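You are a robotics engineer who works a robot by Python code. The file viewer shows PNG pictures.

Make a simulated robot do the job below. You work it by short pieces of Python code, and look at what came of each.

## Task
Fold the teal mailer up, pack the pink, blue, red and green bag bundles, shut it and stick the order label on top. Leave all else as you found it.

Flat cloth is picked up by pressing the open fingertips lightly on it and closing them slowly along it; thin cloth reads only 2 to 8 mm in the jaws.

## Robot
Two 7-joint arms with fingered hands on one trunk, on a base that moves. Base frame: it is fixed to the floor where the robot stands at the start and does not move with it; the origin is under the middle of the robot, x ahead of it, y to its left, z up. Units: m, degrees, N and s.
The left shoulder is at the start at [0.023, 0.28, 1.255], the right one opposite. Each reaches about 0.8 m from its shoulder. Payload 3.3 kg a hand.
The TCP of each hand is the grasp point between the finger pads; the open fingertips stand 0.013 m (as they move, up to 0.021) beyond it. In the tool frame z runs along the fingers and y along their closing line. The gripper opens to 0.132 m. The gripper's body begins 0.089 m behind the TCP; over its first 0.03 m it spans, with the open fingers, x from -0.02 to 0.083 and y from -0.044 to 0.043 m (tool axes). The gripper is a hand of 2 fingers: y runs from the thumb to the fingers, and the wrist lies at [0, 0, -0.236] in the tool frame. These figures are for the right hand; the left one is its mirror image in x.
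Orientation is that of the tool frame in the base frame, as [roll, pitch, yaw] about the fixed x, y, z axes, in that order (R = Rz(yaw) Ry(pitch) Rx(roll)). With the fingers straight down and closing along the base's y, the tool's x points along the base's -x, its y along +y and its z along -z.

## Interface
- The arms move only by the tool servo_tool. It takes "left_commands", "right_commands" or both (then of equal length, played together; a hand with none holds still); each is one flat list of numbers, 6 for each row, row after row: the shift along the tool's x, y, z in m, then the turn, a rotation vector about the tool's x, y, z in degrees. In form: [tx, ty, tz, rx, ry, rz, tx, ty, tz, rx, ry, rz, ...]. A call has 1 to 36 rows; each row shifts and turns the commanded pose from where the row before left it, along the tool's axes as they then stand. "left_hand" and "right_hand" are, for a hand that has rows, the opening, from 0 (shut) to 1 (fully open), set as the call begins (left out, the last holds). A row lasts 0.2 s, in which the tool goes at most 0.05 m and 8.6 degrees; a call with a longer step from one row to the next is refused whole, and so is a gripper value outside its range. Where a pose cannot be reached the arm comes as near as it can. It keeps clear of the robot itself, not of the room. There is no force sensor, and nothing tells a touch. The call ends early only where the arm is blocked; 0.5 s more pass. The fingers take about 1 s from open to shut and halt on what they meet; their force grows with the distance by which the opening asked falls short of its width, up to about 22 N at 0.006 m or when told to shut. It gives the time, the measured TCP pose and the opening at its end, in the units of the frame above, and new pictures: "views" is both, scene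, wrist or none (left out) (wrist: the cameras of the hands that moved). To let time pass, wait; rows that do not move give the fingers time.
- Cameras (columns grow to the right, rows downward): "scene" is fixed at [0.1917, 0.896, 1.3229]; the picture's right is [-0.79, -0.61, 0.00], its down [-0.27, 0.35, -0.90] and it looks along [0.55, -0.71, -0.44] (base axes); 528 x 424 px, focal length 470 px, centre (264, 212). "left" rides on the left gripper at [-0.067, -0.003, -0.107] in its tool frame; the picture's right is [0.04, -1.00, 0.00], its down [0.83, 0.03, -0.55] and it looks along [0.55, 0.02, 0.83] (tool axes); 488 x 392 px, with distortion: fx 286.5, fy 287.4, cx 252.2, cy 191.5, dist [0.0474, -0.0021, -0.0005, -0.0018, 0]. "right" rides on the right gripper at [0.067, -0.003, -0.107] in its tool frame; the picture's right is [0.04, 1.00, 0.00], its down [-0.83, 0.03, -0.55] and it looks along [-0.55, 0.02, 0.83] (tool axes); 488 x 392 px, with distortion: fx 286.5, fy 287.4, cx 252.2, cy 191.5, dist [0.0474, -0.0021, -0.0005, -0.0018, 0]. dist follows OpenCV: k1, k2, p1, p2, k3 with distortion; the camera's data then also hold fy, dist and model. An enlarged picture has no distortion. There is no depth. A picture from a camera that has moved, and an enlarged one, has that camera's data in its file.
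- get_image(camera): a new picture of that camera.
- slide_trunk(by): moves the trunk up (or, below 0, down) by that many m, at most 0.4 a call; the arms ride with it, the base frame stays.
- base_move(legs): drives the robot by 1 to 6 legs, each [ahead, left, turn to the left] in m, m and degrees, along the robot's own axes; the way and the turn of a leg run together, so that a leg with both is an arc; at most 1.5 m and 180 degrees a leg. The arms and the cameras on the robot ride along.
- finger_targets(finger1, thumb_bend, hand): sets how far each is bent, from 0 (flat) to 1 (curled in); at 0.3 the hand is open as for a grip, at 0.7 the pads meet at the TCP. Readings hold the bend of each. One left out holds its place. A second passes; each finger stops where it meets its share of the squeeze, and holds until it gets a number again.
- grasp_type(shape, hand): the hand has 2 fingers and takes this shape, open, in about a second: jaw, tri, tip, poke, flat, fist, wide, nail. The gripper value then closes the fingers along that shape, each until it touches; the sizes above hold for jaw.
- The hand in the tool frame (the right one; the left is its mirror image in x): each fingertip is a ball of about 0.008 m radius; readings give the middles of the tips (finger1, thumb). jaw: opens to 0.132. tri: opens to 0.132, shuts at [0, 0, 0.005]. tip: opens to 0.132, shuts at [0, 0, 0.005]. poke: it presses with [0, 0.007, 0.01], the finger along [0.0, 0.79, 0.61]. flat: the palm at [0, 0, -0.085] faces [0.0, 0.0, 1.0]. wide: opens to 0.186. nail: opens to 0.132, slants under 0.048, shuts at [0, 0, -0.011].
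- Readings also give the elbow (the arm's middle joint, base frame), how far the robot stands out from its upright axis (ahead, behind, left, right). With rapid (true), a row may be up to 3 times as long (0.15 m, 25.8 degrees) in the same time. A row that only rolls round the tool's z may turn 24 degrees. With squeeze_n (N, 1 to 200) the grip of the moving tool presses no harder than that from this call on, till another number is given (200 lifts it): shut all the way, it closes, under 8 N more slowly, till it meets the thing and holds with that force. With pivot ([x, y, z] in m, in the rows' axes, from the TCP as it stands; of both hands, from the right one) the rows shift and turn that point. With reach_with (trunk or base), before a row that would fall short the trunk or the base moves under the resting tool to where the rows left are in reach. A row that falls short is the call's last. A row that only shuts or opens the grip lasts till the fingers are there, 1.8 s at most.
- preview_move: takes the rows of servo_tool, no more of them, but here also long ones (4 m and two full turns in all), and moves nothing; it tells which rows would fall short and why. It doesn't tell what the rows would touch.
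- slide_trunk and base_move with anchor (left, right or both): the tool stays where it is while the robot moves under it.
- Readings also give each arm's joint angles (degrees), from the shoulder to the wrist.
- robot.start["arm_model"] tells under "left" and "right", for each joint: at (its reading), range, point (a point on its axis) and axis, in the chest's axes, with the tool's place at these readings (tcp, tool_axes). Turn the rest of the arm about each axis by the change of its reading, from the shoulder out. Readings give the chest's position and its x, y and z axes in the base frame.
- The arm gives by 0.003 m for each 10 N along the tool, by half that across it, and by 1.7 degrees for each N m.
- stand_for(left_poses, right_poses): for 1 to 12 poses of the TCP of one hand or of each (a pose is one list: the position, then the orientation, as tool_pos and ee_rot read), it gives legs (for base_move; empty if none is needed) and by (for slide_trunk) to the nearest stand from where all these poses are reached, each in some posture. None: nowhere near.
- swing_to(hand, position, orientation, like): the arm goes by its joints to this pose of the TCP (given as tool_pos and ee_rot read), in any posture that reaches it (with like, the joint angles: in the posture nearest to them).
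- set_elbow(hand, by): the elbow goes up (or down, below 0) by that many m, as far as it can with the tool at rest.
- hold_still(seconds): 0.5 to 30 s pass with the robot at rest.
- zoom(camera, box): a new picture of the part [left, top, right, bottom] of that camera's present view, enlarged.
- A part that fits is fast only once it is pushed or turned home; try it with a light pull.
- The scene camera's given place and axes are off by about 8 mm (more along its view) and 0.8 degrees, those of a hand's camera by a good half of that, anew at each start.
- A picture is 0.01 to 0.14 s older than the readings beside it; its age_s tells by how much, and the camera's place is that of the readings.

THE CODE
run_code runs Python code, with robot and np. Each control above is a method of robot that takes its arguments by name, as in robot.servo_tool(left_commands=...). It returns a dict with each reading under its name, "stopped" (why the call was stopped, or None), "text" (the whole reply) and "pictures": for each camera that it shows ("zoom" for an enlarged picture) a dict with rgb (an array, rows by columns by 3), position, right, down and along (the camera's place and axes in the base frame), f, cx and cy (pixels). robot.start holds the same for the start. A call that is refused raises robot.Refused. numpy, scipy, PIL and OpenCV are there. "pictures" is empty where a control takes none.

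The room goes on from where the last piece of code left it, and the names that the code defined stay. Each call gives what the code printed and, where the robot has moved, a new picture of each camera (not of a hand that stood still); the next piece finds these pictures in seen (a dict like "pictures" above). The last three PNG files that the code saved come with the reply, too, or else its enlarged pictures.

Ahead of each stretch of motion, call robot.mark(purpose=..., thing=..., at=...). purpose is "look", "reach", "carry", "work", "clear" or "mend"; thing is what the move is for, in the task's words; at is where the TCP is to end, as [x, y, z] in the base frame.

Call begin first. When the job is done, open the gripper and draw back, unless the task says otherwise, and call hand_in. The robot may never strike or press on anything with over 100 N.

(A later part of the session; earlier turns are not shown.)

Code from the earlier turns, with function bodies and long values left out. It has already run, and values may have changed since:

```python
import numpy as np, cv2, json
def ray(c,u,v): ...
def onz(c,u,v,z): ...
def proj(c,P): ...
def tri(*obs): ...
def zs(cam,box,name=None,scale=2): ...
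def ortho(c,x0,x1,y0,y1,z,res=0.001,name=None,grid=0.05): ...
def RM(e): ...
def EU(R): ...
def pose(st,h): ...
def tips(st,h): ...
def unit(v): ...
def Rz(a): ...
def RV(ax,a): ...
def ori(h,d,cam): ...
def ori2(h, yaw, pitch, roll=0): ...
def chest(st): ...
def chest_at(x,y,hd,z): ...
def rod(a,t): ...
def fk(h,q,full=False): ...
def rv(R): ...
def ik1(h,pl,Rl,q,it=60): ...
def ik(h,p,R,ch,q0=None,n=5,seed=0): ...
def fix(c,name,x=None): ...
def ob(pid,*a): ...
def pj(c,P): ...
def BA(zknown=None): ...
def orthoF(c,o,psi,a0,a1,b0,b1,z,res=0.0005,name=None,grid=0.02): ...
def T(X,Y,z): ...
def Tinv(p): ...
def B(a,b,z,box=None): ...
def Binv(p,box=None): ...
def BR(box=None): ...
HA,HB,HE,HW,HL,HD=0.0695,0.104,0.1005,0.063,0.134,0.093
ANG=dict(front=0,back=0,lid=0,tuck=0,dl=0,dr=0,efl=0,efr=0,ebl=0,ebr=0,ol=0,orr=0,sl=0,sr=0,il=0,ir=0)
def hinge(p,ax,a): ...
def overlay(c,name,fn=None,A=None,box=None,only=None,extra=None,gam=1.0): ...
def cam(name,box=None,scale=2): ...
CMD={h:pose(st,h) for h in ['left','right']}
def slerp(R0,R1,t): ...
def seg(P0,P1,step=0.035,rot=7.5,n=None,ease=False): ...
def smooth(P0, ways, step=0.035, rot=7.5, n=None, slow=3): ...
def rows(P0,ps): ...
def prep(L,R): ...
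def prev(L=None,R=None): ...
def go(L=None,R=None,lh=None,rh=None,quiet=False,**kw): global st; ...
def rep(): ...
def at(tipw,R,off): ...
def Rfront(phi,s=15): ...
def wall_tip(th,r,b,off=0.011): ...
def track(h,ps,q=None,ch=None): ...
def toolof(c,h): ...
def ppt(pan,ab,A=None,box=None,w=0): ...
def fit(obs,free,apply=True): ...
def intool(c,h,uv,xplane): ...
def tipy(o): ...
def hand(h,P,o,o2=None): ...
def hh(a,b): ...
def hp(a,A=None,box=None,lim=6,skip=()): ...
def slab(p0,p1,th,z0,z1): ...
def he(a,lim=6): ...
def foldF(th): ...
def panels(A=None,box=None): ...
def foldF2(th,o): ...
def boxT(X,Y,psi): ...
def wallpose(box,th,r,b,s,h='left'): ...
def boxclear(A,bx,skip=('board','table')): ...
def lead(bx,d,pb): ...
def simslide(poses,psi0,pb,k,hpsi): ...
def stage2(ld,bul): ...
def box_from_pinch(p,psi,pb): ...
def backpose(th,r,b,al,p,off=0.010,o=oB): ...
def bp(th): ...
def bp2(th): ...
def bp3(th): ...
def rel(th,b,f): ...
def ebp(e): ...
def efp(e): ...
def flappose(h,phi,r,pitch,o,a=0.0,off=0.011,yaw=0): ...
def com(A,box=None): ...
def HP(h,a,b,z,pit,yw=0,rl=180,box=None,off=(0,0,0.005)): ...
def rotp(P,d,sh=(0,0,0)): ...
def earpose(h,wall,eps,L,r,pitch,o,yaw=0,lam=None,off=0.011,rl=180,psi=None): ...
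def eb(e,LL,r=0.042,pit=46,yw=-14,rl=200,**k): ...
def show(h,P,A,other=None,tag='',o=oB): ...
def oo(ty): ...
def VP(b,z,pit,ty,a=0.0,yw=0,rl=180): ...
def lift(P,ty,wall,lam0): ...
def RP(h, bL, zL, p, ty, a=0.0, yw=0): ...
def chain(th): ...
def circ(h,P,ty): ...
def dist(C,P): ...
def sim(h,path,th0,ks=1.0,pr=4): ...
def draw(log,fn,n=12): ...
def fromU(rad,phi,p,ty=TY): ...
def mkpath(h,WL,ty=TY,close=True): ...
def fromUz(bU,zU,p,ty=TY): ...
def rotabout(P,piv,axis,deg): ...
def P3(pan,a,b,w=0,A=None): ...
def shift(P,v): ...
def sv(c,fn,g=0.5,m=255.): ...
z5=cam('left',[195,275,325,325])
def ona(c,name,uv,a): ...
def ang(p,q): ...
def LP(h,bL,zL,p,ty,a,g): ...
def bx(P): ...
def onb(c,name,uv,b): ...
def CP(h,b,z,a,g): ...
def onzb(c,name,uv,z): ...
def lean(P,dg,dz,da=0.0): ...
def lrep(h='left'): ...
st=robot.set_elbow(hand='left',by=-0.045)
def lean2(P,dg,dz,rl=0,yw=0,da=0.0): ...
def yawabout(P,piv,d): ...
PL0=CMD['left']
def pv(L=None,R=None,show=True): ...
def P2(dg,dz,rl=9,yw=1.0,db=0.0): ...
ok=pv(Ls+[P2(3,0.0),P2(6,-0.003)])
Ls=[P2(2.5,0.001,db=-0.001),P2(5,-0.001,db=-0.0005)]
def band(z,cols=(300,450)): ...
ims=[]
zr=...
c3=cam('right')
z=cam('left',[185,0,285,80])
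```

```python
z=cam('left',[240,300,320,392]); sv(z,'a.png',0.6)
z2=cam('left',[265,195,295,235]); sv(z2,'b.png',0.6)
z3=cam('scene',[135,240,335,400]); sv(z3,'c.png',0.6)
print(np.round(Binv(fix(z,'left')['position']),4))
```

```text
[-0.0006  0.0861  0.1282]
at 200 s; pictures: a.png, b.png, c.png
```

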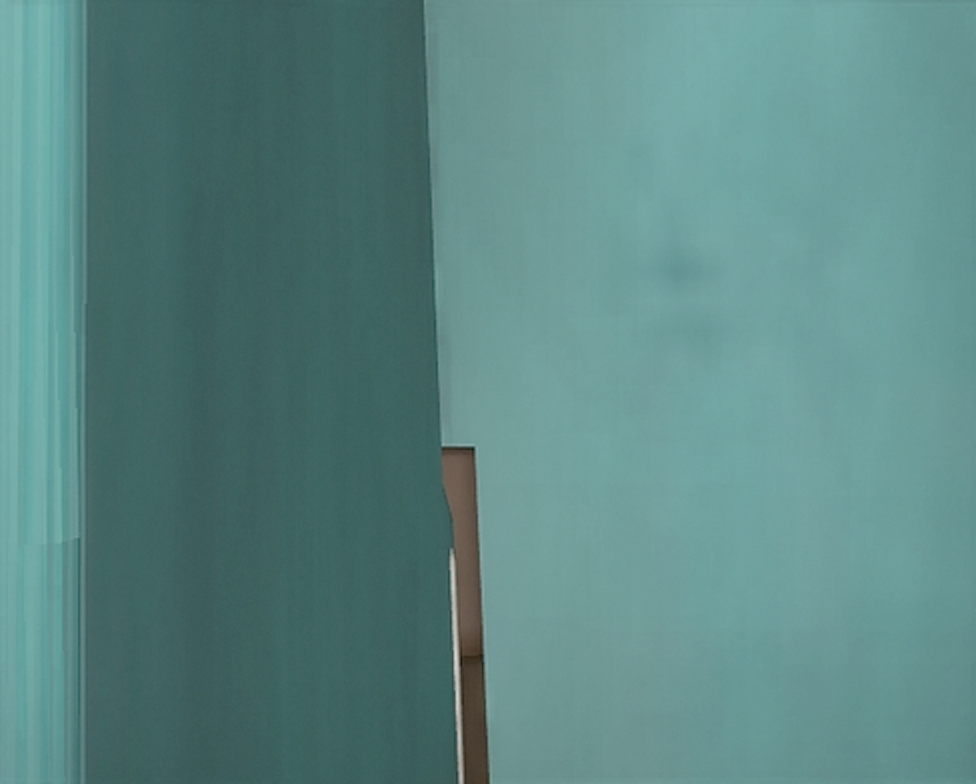

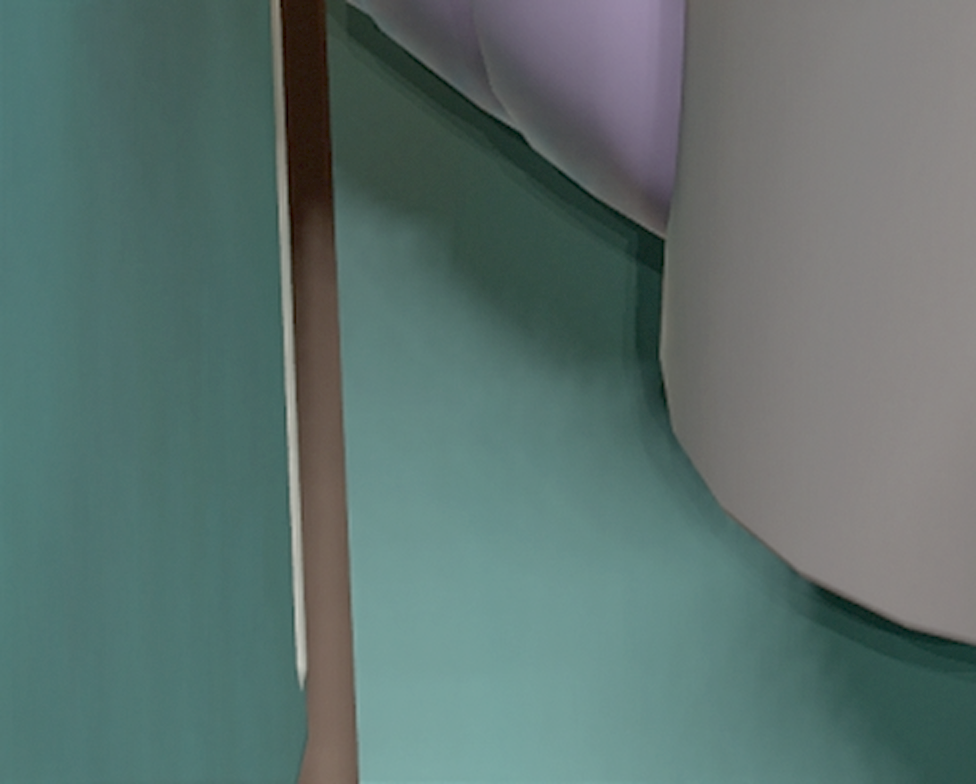

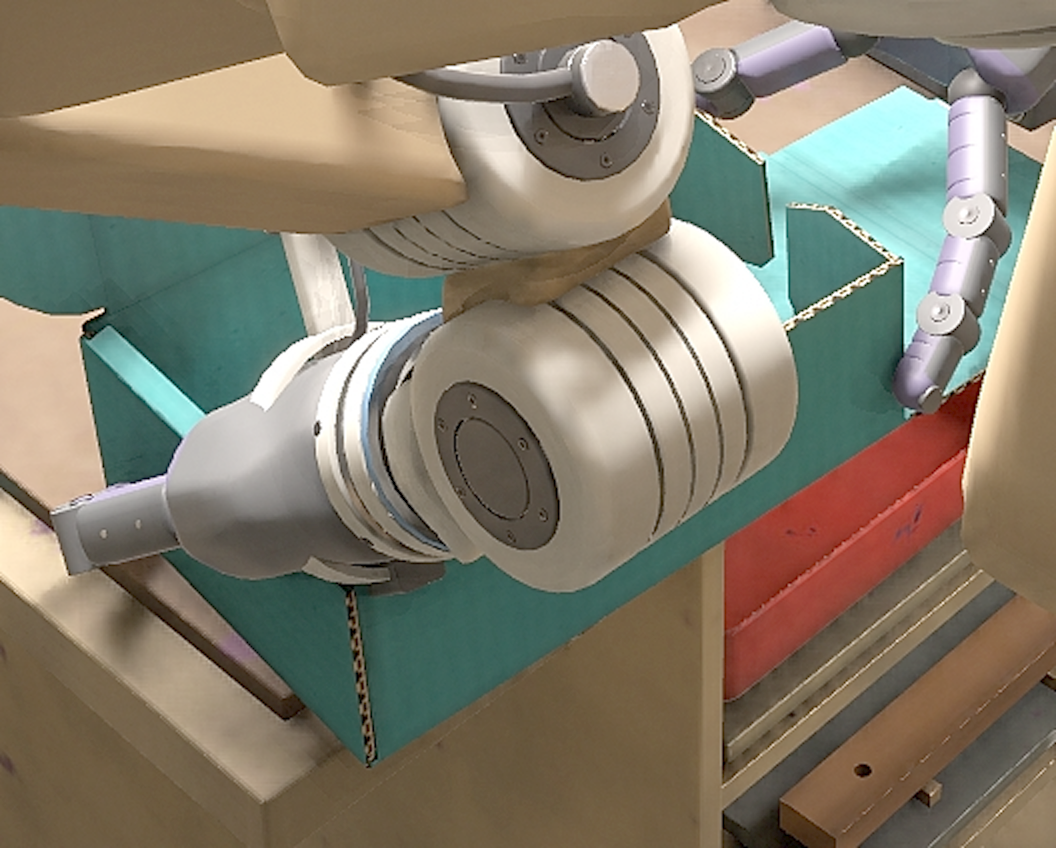

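```python
print([onzb(z5,'left',uv,0.0) for uv in [(200,364),(200,383),(720,351),(720,371)]])
Ls=[P2(6.5,-0.0025,db=-0.0025),P2(8.5,-0.005,db=-0.0035)]
if pv(Ls):
    robot.mark(purpose='work',thing='top of the left side wall of the teal mailer',at=Ls[-1][0].tolist())
    go(Ls,lh=0.0,squeeze_n=7);lrep()
    z2=cam('left',[255,170,305,250]); sv(z2,'b.png',0.6)
    zr=cam('right',[235,150,295,175]); sv(zr,'c.png',0.6);print(band(zr))
    z=cam('left',[185,0,285,80]); sv(z,'a.png',0.6)
```

```text
[array([-0.0312, -0.0958,  0.    ]), array([-0.0312, -0.0999,  0.    ]), array([ 0.0398, -0.0878,  0.    ]), array([ 0.0404, -0.0921, -0.    ])]
2 rows | ['every row is in reach']
t 200.4 chest [0.2519, 0.4216, 1.2549] stopped None
  left [0.6647 0.5344 0.8256] err mm [ 1.8 -1.5  5.5] deg [0.9 1.2 1. ] gap 0.0098 q [65.2, 12.3, -122.4, 104.6, -61.2, -90.3, -96.2] el [0.5565, 0.7111, 1.1163]
  right [0.5825 0.3517 0.8421] err mm [-2.8 -0.2  0.9] deg [0.3 0.2 0. ] gap 0.1399 q [64.3, 36.8, -111.6, 97.3, -6.8, 6.8, -36.5] el [0.4425, -0.0299, 1.1339]
tipc [0.0491 0.0994 0.0097] lean 56.8 palm pt [-0.0412  0.0914  0.051 ] err box mm [ 2.1 -1.1  5.5] deg [0.63 1.39 1.05]
(36, 4, 47)
at 200 s; pictures: scene, left, b.png, c.png, a.png
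```

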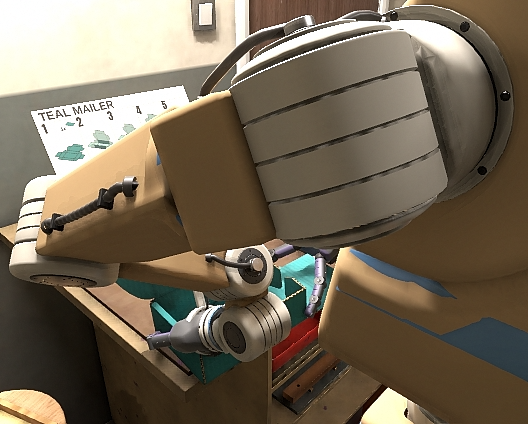

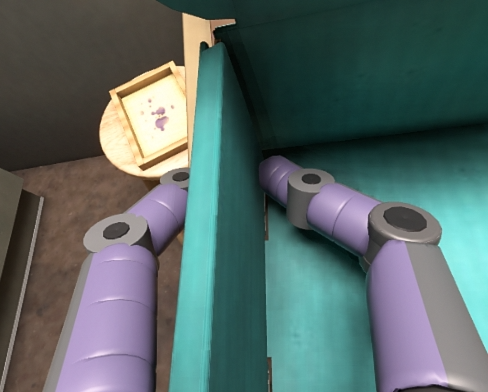

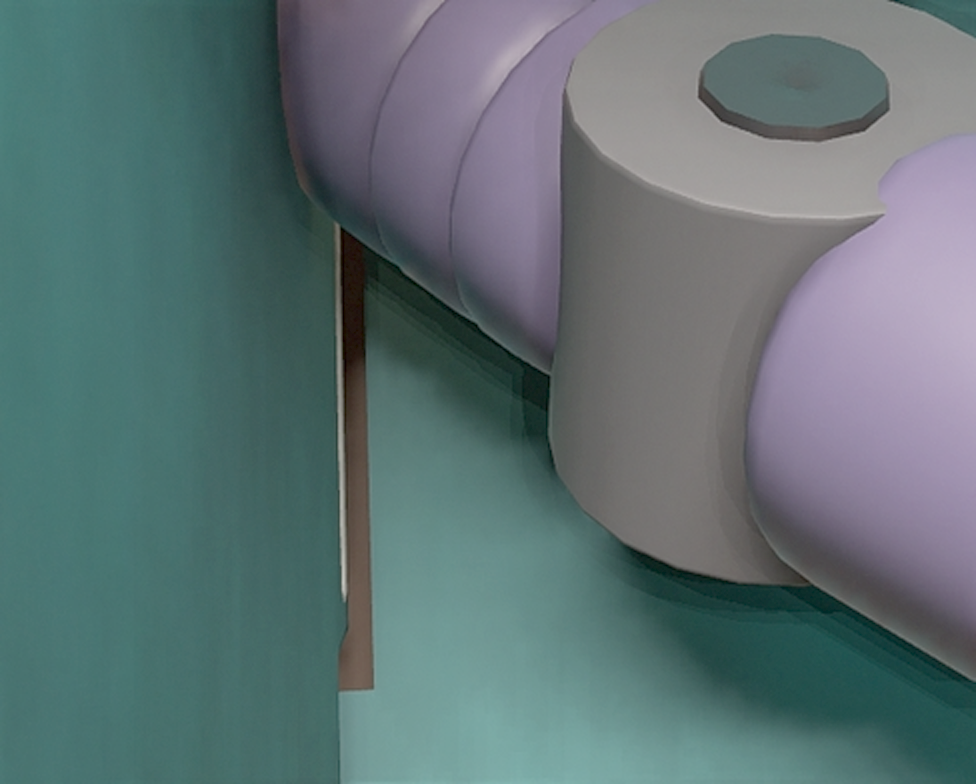

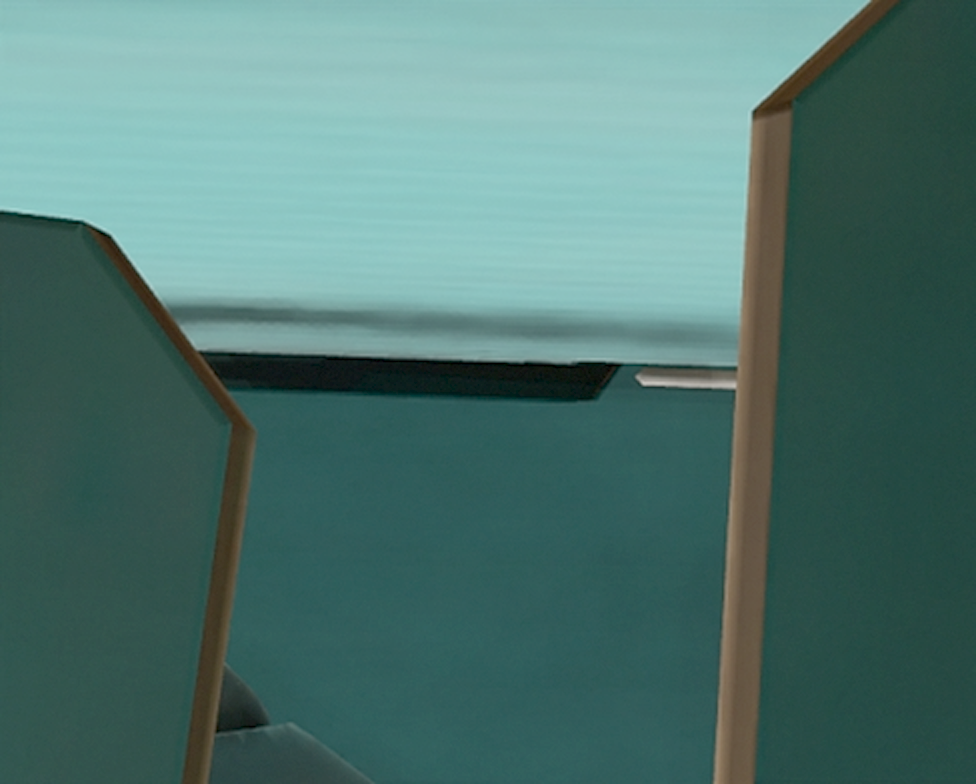

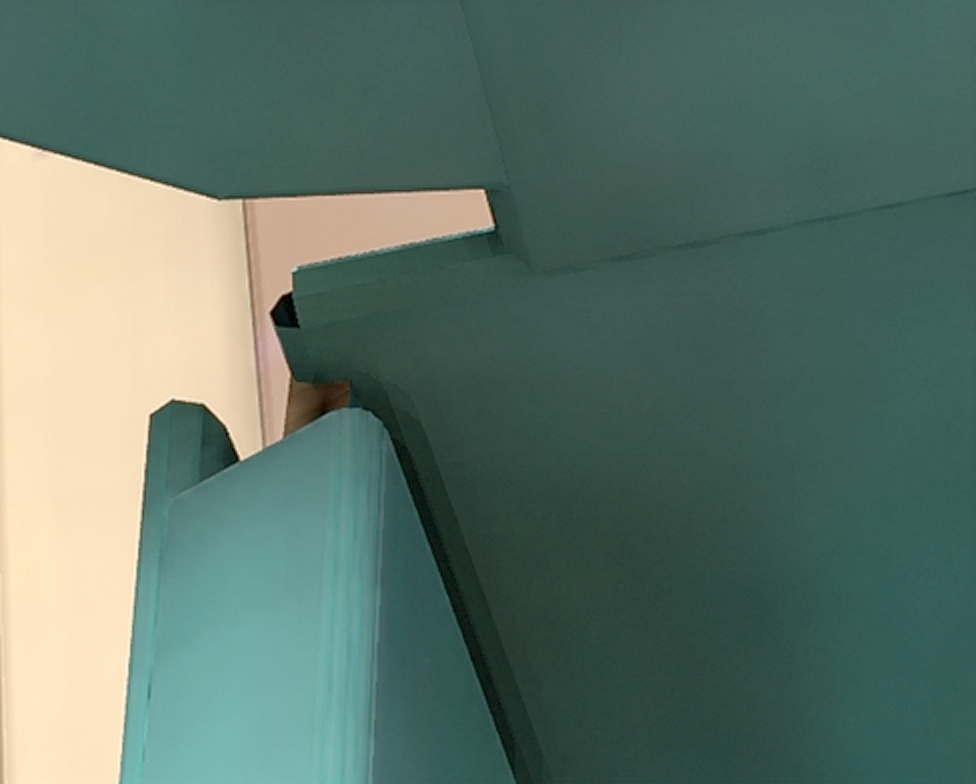

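```python
c2=cam('left');c3=cam('right');zf=cam('left',[240,300,320,392]);z3=cam('scene',[135,240,335,400])
sv(zf,'a.png',0.6);sv(z3,'c.png',0.6);sv(c3,'r.png',0.6)
```

```text
at 200 s; pictures: a.png, c.png, r.png
```

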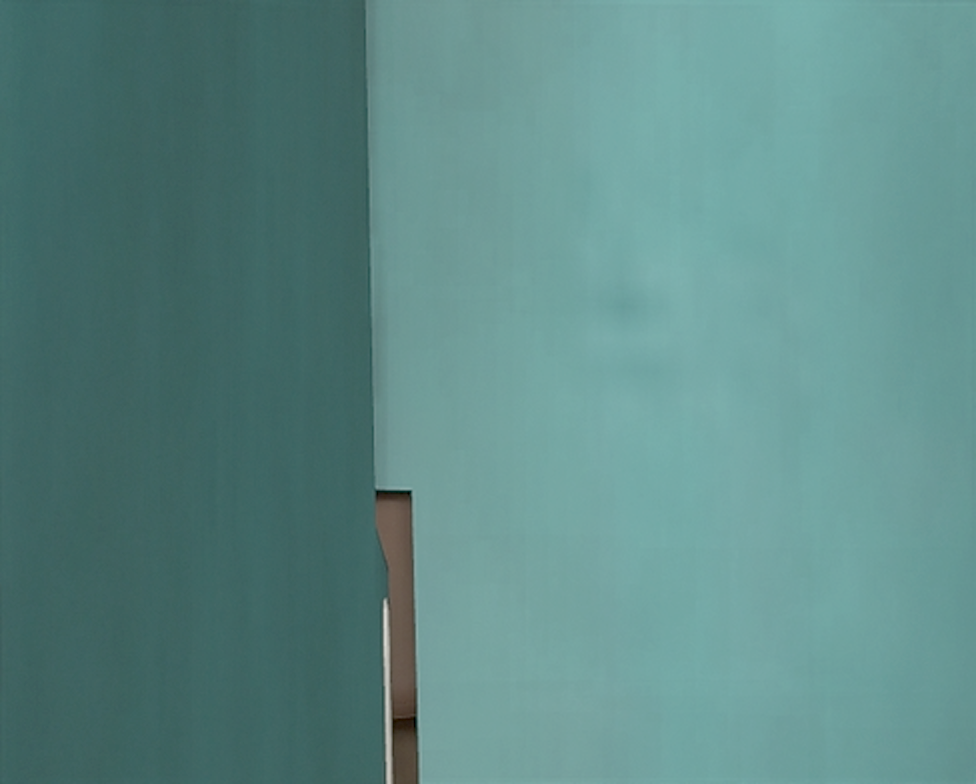

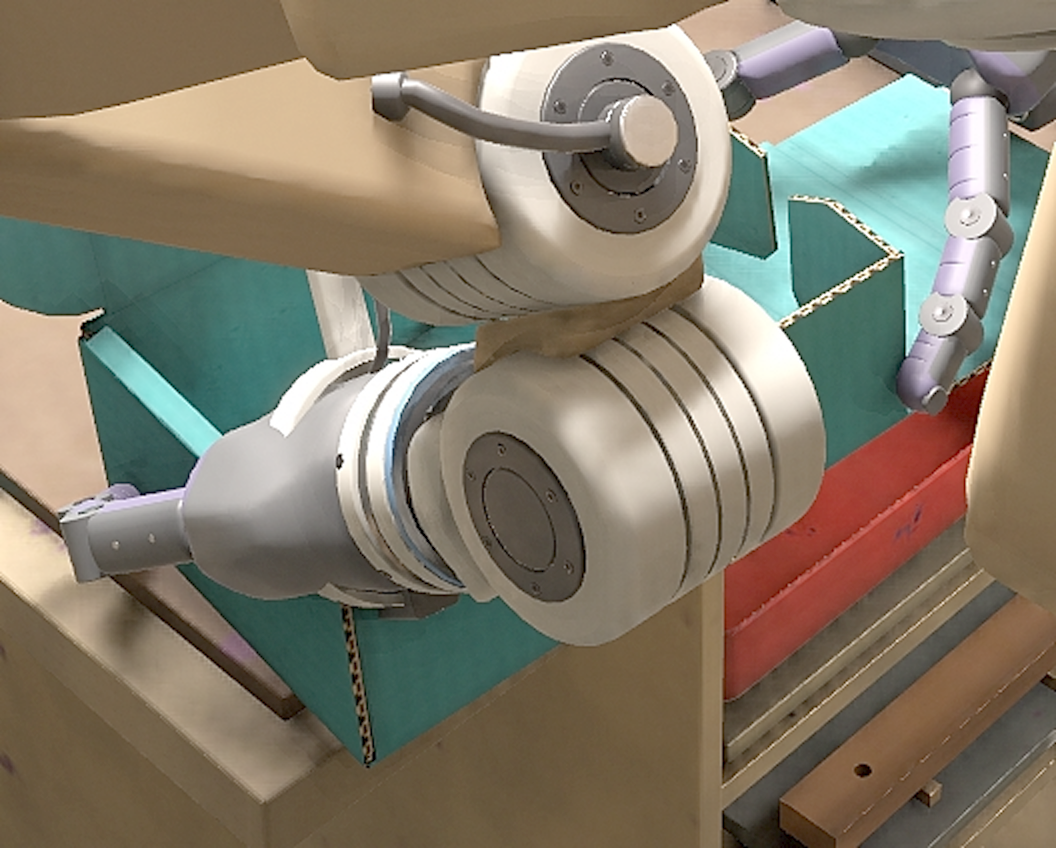

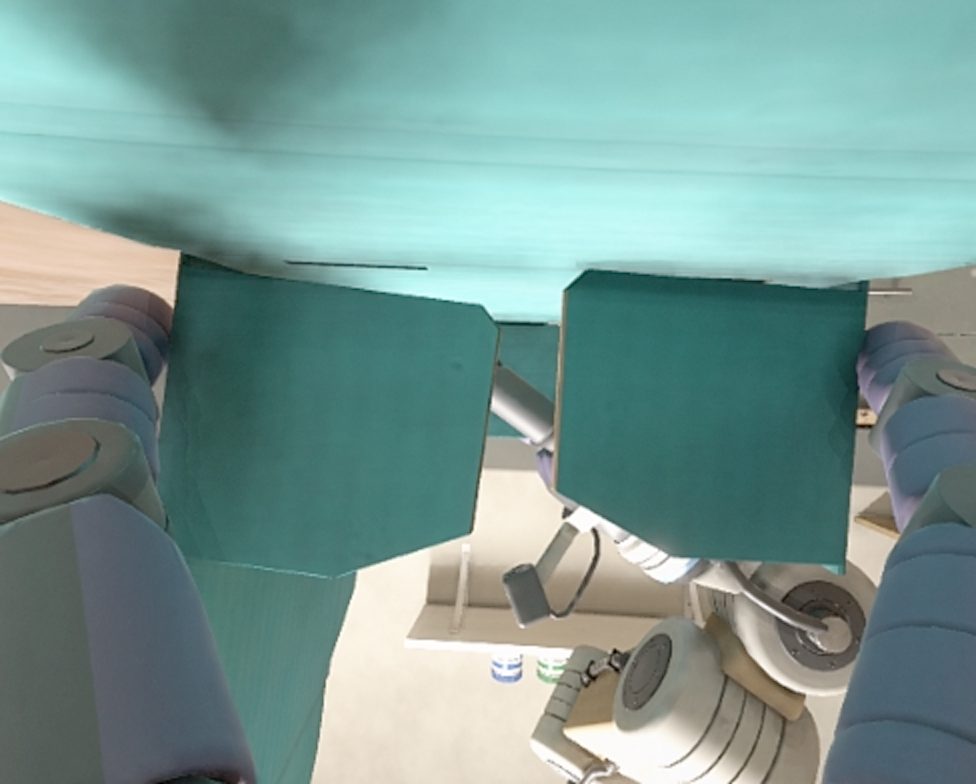

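```python
ANG.update(roll=-4.0,front=91.5,back=87,ol=89)
obs=[('left',zf,(411,490),'base',(-0.022,0.0954)),('left',z2,(373,688),'base',(0.022,0.0954)),('left',z,(293,269),'back',(HA+0.0635,HE,-0.003)),('left',z,(176,402),'ol',(0.0705,0.1675,-0.0015)),
('scene',z3,(369,765),'base',(-0.0705,0.104,-0.002)),('scene',z3,(81,338),'ol',(0.0705,0.1675,-0.003)),('scene',z3,(902,257),'front',(-HA-HW,-HE,-0.0015)),
('right',c3,(287,262),'base',(0.051,-0.0965)),('right',c3,(427,268),'base',(0.022,-0.0965)),('right',c3,(846,573),'front',(-HA-0.063,-HE-0.0015,-0.003)),('right',c3,(867,281),'front',(-HA-0.003,-HE-0.0015,-0.003))]
fit(obs,['x','y','psi','roll','front','back','ol'])
overlay(c2,'left','l.png',gam=0.6,only=['base','front','back','ol','sl'])
p,R=pose(st,'left')
for a in [0.05,0.0,-0.02,-0.04,-0.0665]:
    print(a,np.round(R.T@(P3('sl',a,0.1745,-0.003,ANG)-p),4),np.round(R.T@(P3('sl',a,0.1675,-0.003,ANG)-p),4))
print(hp(hand('left',(p,R),0.04),ANG,lim=3))
lrep()
```

```text
delta {'x': np.float64(0.3), 'y': np.float64(0.3), 'psi': np.float64(-0.1), 'roll': np.float64(0.5), 'front': np.float64(0.8), 'back': np.float64(-1.3), 'ol': np.float64(0.8)} res mm [-1.3 -0.4 -0.8 -0.5 -0.2 -0.  -0.4 -0.1  0.8  0.5  0.2 -0.6  1.5 -1.7 -0.3 -0.5 -0.1 -0.4 -0.2 -0.6  1.8  1. ]
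{'c': array([0.5999, 0.4477]), 'psi': np.float64(-12.466983870783059)} [ 0.0195 -0.1116  0.    ] {'front': 92.3, 'back': 85.7, 'lid': 1.9, 'efl': 90.0, 'efr': 78.0, 'ebl': 90.0, 'ebr': 79.0, 'ol': 89.8, 'sl': 68.0, 'il': 112.0, 'roll': -3.5, 'dz': 0.0}
0.05 [-0.0473  0.0107 -0.0245] [-0.0442  0.0166 -0.0222]
0.0 [-0.0196  0.0122 -0.0661] [-0.0165  0.0181 -0.0639]
-0.02 [-0.0086  0.0128 -0.0828] [-0.0055  0.0186 -0.0805]
-0.04 [ 0.0025  0.0134 -0.0994] [ 0.0056  0.0192 -0.0972]
-0.0665 [ 0.0172  0.0142 -0.1215] [ 0.0203  0.02   -0.1192]
[('base', 'th tip', -1), ('front', 'palm', -7), ('efl', 'palm', -3), ('ebl', 'f1 tip', -1), ('ol', 'palm', -9), ('sl', 'palm', -11), ('il', 'palm', -9)]
tipc [0.0487 0.0991 0.0097] lean 56.8 palm pt [-0.0416  0.091   0.051 ] err box mm [ 2.1 -1.1  5.5] deg [0.63 1.39 1.05]
at 200 s; pictures: l.png
```

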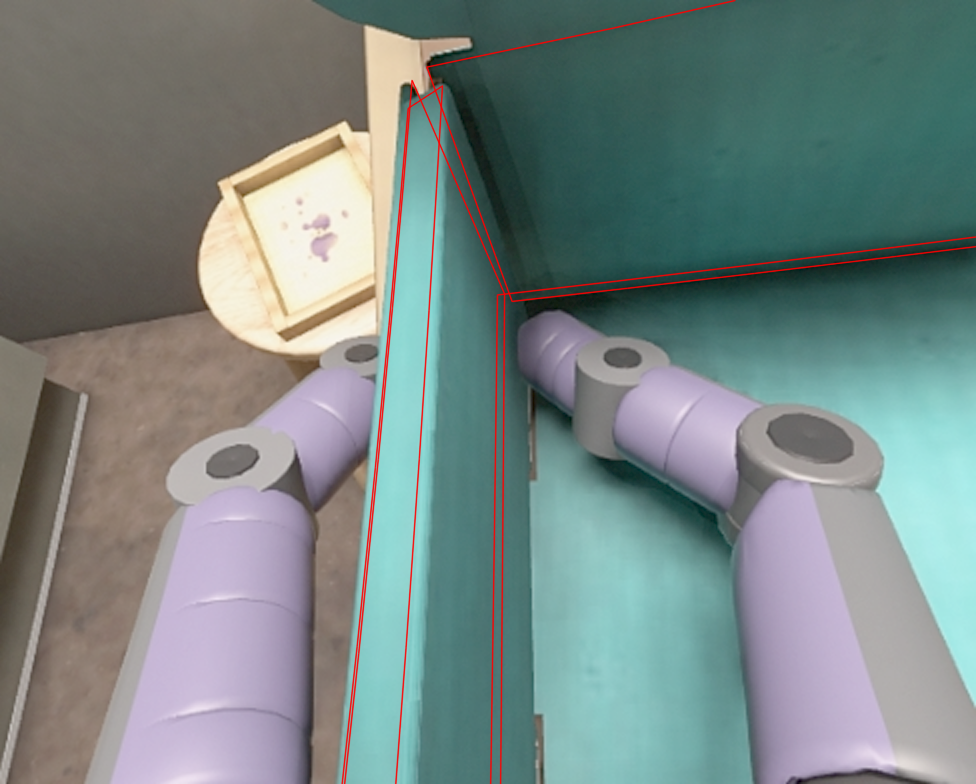

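```python
ANG.update(roll=0)
def brep(h='left'):
    p,R=pose(st,h);print('  ball',np.round(Binv(p+R@np.array([0,0,-0.105])),4),end=' ');lrep(h)
Pa=CP('left',0.1012,0.0115,0.047,48.5)
Pm=(CMD['left'][0]*0.4+Pa[0]*0.6,slerp(CMD['left'][1],lean2(Pa,0,0,6,0)[1],0.9))
tcR=CMD['right'][0]+CMD['right'][1]@np.array([0,0,0.002])
Rd=RV(BR()@np.array([1.,0,0]),-4)@CMD['right'][1];Pr=at(tcR+np.array([0,0,-0.010]),Rd,[0,0,0.002])
print(np.round(BR().T@Rd[:,2],2),np.round(BR().T@CMD['right'][1][:,2],2))
Ls=[Pm,(Pa[0],slerp(Pm[1],Pa[1],0.6)),Pa];Rs=[seg(CMD['right'],Pr,n=4)[0]]+seg(CMD['right'],Pr,n=4)[2:]
Lp=[CP('left',0.1012,0.0075,0.047,52),CP('left',0.1012,0.004,0.047,55),CP('left',0.1012,0.002,0.047,56.5)]
if pv(Ls+Lp,Rs):
    robot.mark(purpose='mend',thing='teal mailer',at=Pa[0].tolist())
    go(Ls,Rs,lh=0.0,rh=0.75,squeeze_n=12);brep()
    c2=cam('left');overlay(c2,'left','l.png',gam=0.6,only=['base','front','back','ol','sl'])
    zr=cam('right',[235,140,295,185]); sv(zr,'c.png',0.6)
```

```text
[-0.02  0.79 -0.62] [-0.02  0.83 -0.56]
6 rows | ['every row is in reach']
t 201.5 chest [0.2543, 0.4206, 1.2542] stopped None
  left [0.6648 0.5358 0.8273] err mm [ 0.8 -1.4 -0.7] deg [ 0.4 -0.4  0.2] gap 0.0088 q [80.6, 9.2, -136.8, 112.0, -48.2, -75.0, -88.7] el [0.58, 0.6999, 1.1839]
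  right [0.5832 0.3533 0.8322] err mm [-2.1  1.3  0.9] deg [ 0.4 -0.2  0.2] gap 0.1384 q [65.6, 35.2, -112.1, 97.6, -9.8, 3.4, -35.4] el [0.4493, -0.0258, 1.1364]
  ball [-0.0346  0.0992  0.0833] tipc [0.0481 0.1001 0.0108] lean 48.8 palm pt [-0.0359  0.0994  0.0644] err box mm [ 1.1 -1.2 -0.7] deg [ 0.46 -0.3   0.19]
at 201 s; pictures: scene, right, left, l.png, c.png
```

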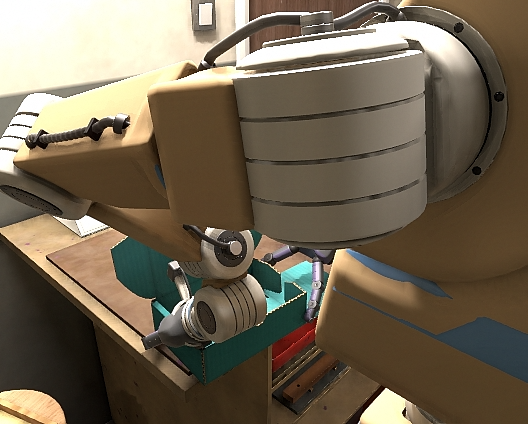

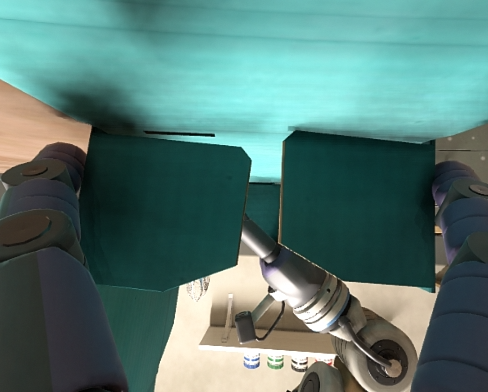

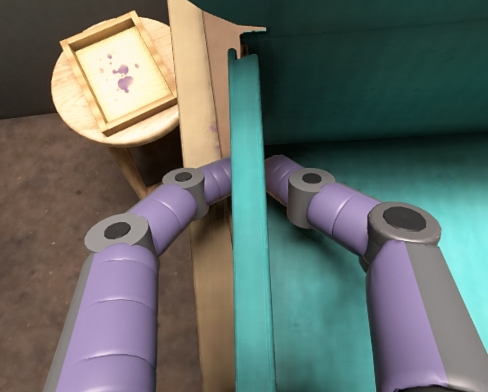

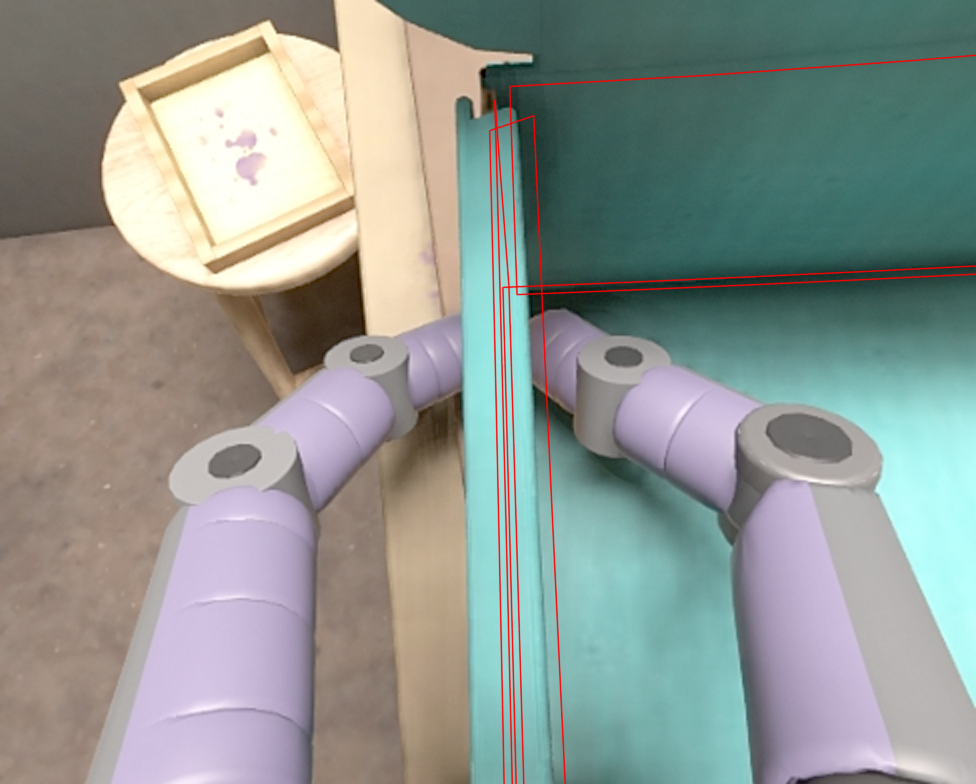

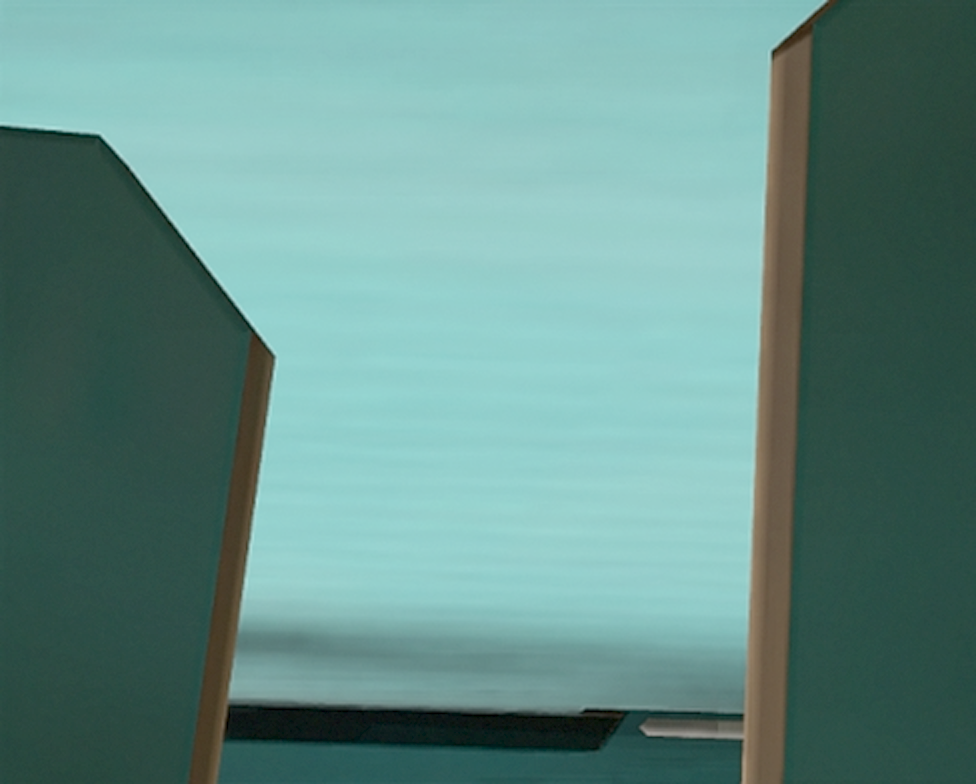

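```python
zt=cam('left',[215,20,285,75]);zb=cam('left',[215,335,285,392])
sv(zt,'a.png',0.6);sv(zb,'b.png',0.6)
print([onzb(c2,'left',uv,z_) for uv,z_ in [((457,120),0.062),((517,120),0.0645),((470,770),0.062),((540,770),0.0645),((551,770),0.003),((700,286),0.0)]])
```

```text
[array([0.068 , 0.1085, 0.062 ]), array([0.0654, 0.0996, 0.0645]), array([-0.0159,  0.1074,  0.062 ]), array([-0.0152,  0.0998,  0.0645]), array([-0.0359,  0.097 ,  0.003 ]), array([0.0678, 0.0548, 0.    ])]
at 201 s; pictures: a.png, b.png
```

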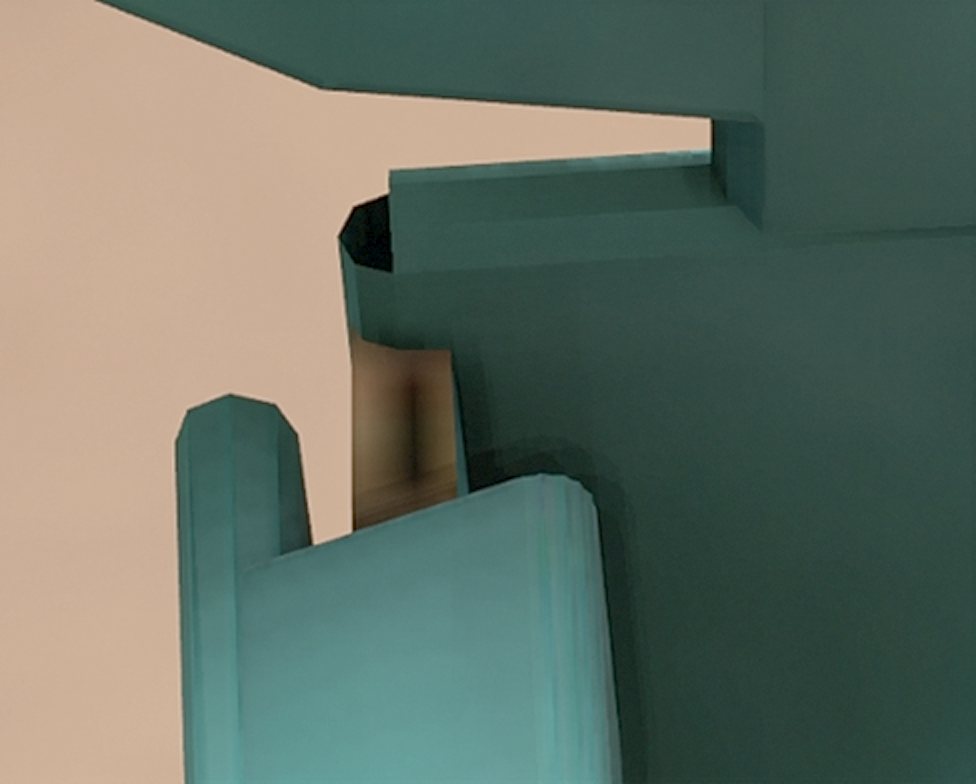

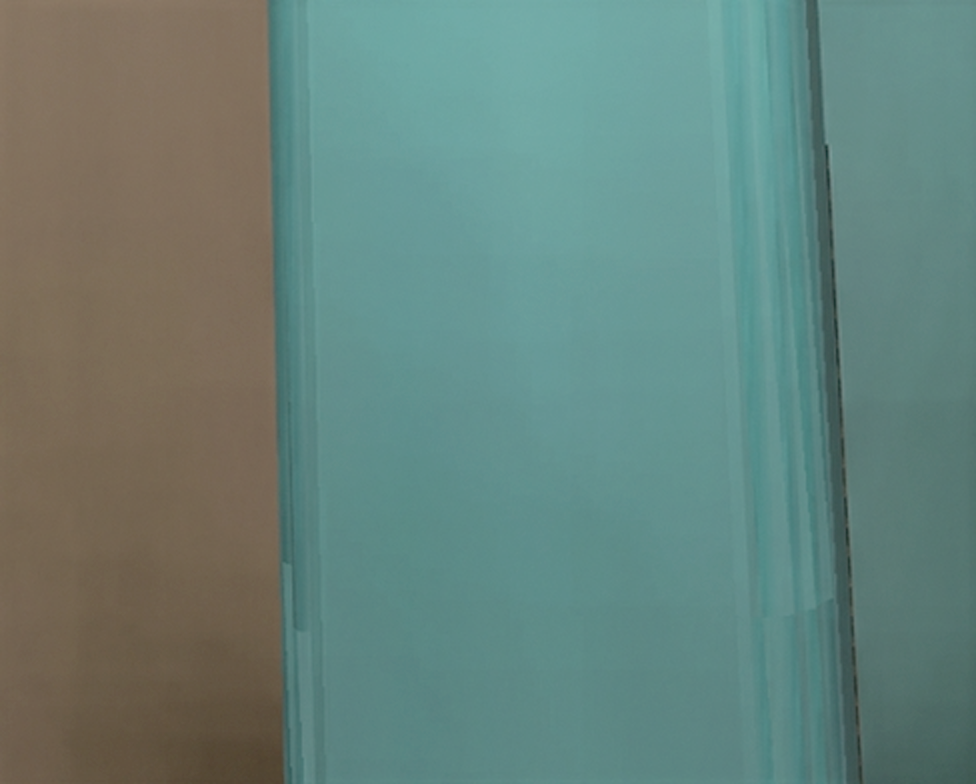

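```python
AX=BR()@np.array([0,1.,0]);AXa=BR()@np.array([1.,0,0])
Lp=[lean2(CP('left',0.1014,z_,0.047,g_),0,0,-1.2,0) for z_,g_ in [(0.0085,51),(0.0055,53.5),(0.003,55.5)]]
Pr=shift(CMD['right'],BR()@np.array([-0.0008,0,-0.001]))
if pv(Lp,[Pr]):
    robot.mark(purpose='work',thing='top of the left side wall of the teal mailer',at=Lp[-1][0].tolist())
    go(Lp,[CMD['right'],Pr,Pr],lh=0.0,squeeze_n=9);brep()
    zt=cam('left',[205,0,295,75]);sv(zt,'a.png',0.6)
    zr=cam('right',[235,170,295,195]); sv(zr,'c.png',0.6);print(band(zr))
```

```text
3 rows | ['every row is in reach']
t 202.6 chest [0.2523, 0.4209, 1.2549] stopped None
  left [0.6638 0.5362 0.8288] err mm [ 0.1 -1.3  9.8] deg [ 0.7  3.1 -0. ] gap 0.0102 q [81.6, 4.0, -143.8, 111.2, -46.6, -78.3, -80.6] el [0.5816, 0.679, 1.1888]
  right [0.5832 0.3524 0.8313] err mm [-1.3  0.2  1. ] deg [ 0.5 -0.2  0.2] gap 0.1388 q [65.3, 35.0, -112.2, 97.3, -9.6, 3.4, -35.5] el [0.4492, -0.0226, 1.1366]
  ball [-0.0398  0.1014  0.0798] tipc [0.0473 0.1001 0.0125] lean 52.3 palm pt [-0.0399  0.101   0.0609] err box mm [ 0.4 -1.3  9.8] deg [ 0.04  3.18 -0.  ]
(18, 1, 42)
at 203 s; pictures: scene, left, a.png, c.png
```

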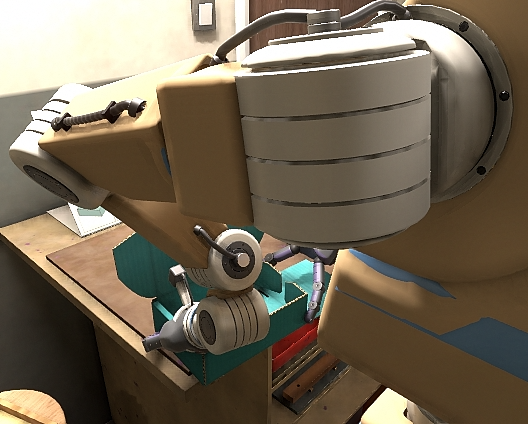

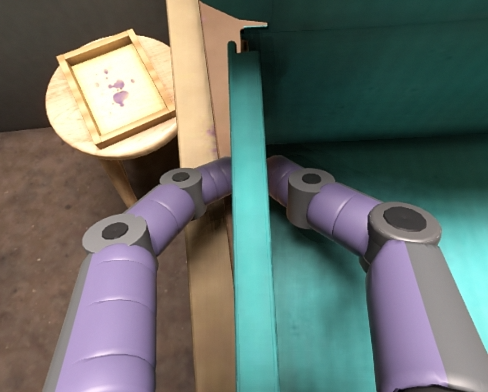

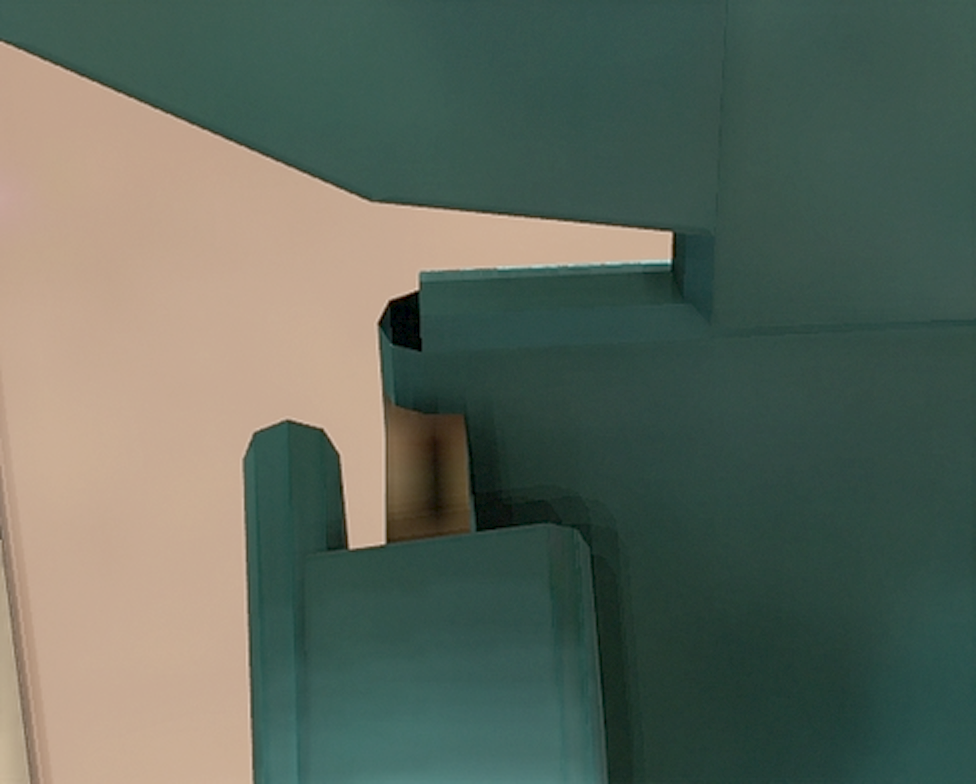

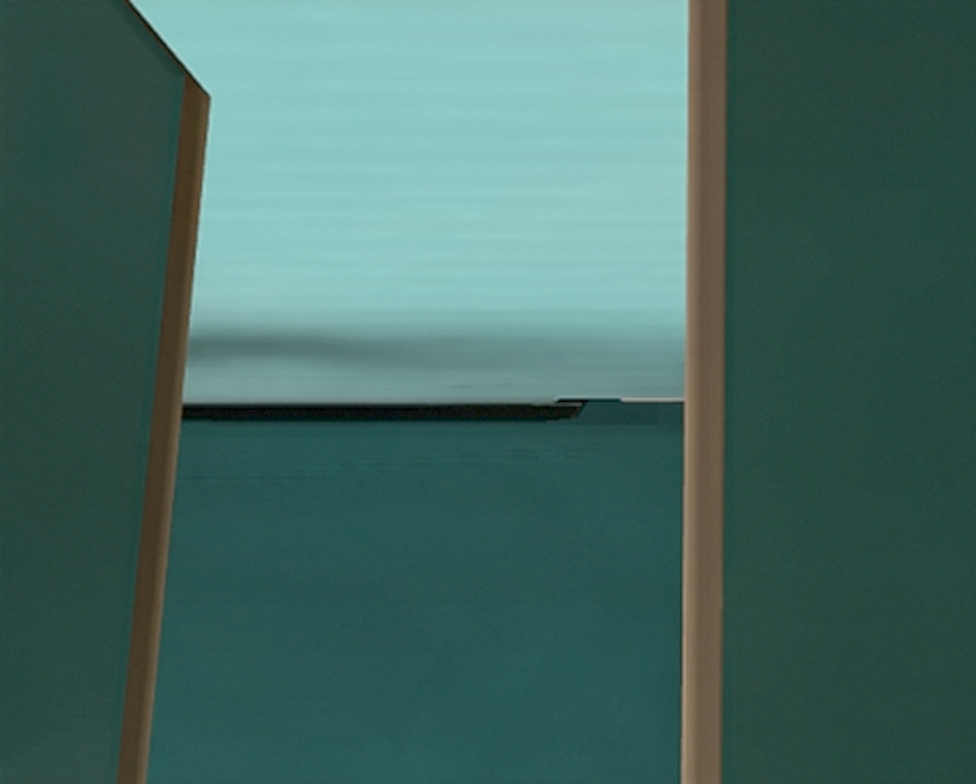

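```python
KN=set(robot.start.keys())
def extra(): return {k:v for k,v in st.items() if k not in KN and 'joints allow' not in k}
print(extra()); print([l for l in st['text'].split('\n') if not l.startswith(('left_','right_'))])
Lp=[lean2(CP('left',0.1014,z_,0.047,g_),0,0,r_,0) for z_,g_,r_ in [(0.0015,56.3,-0.6),(0.0005,57,-0.2)]]
if pv(Lp):
    robot.mark(purpose='work',thing='top of the left side wall of the teal mailer',at=Lp[-1][0].tolist())
    go(Lp,lh=0.0,squeeze_n=5);brep();print(extra())
    zt=cam('left',[205,0,295,75]);sv(zt,'a.png',0.6)
    zr=cam('right',[235,170,295,195]); sv(zr,'c.png',0.6);print(band(zr))
```

```text
{}
['clock: 202.6', "left joints allow a turn about the tool's z of: [120.0, -260.0]", "right joints allow a turn about the tool's z of: [230.0, -150.0]", 'trunk travel left (down, up): [-0.536, 0.225]', 'robot x, y, heading: [0.2492, 0.4199, -5.7]', 'stands out: [0.43, 0.308, 0.349, 0.499]', 'chest position: [0.2523, 0.4209, 1.2549]', 'chest axes: [[0.995, -0.0989, -0.0146], [0.0989, 0.9951, 0.0012], [0.0144, -0.0027, 0.9999]]']
2 rows | ['every row is in reach']
t 203.6 chest [0.2505, 0.4204, 1.2535] stopped None
  left [0.6638 0.534  0.8291] err mm [ 0.2 -3.5 12.7] deg [ 1.   4.1 -0.4] gap 0.0087 q [80.6, 4.6, -142.6, 110.7, -47.7, -79.2, -82.1] el [0.5801, 0.6777, 1.1833]
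  right [0.5806 0.3523 0.8305] err mm [-3.9  0.1  0.2] deg [ 0.5 -0.2  0.3] gap 0.1373 q [65.3, 35.0, -112.2, 97.1, -9.7, 3.5, -35.5] el [0.4505, -0.0278, 1.135]
  ball [-0.0399  0.0988  0.0794] tipc [0.0478 0.098  0.0129] lean 52.8 palm pt [-0.0398  0.0987  0.0605] err box mm [ 1.  -3.4 12.7] deg [ 0.09  4.2  -0.4 ]
{}
(7, 2, 42)
at 204 s; pictures: scene, a.png, c.png
```

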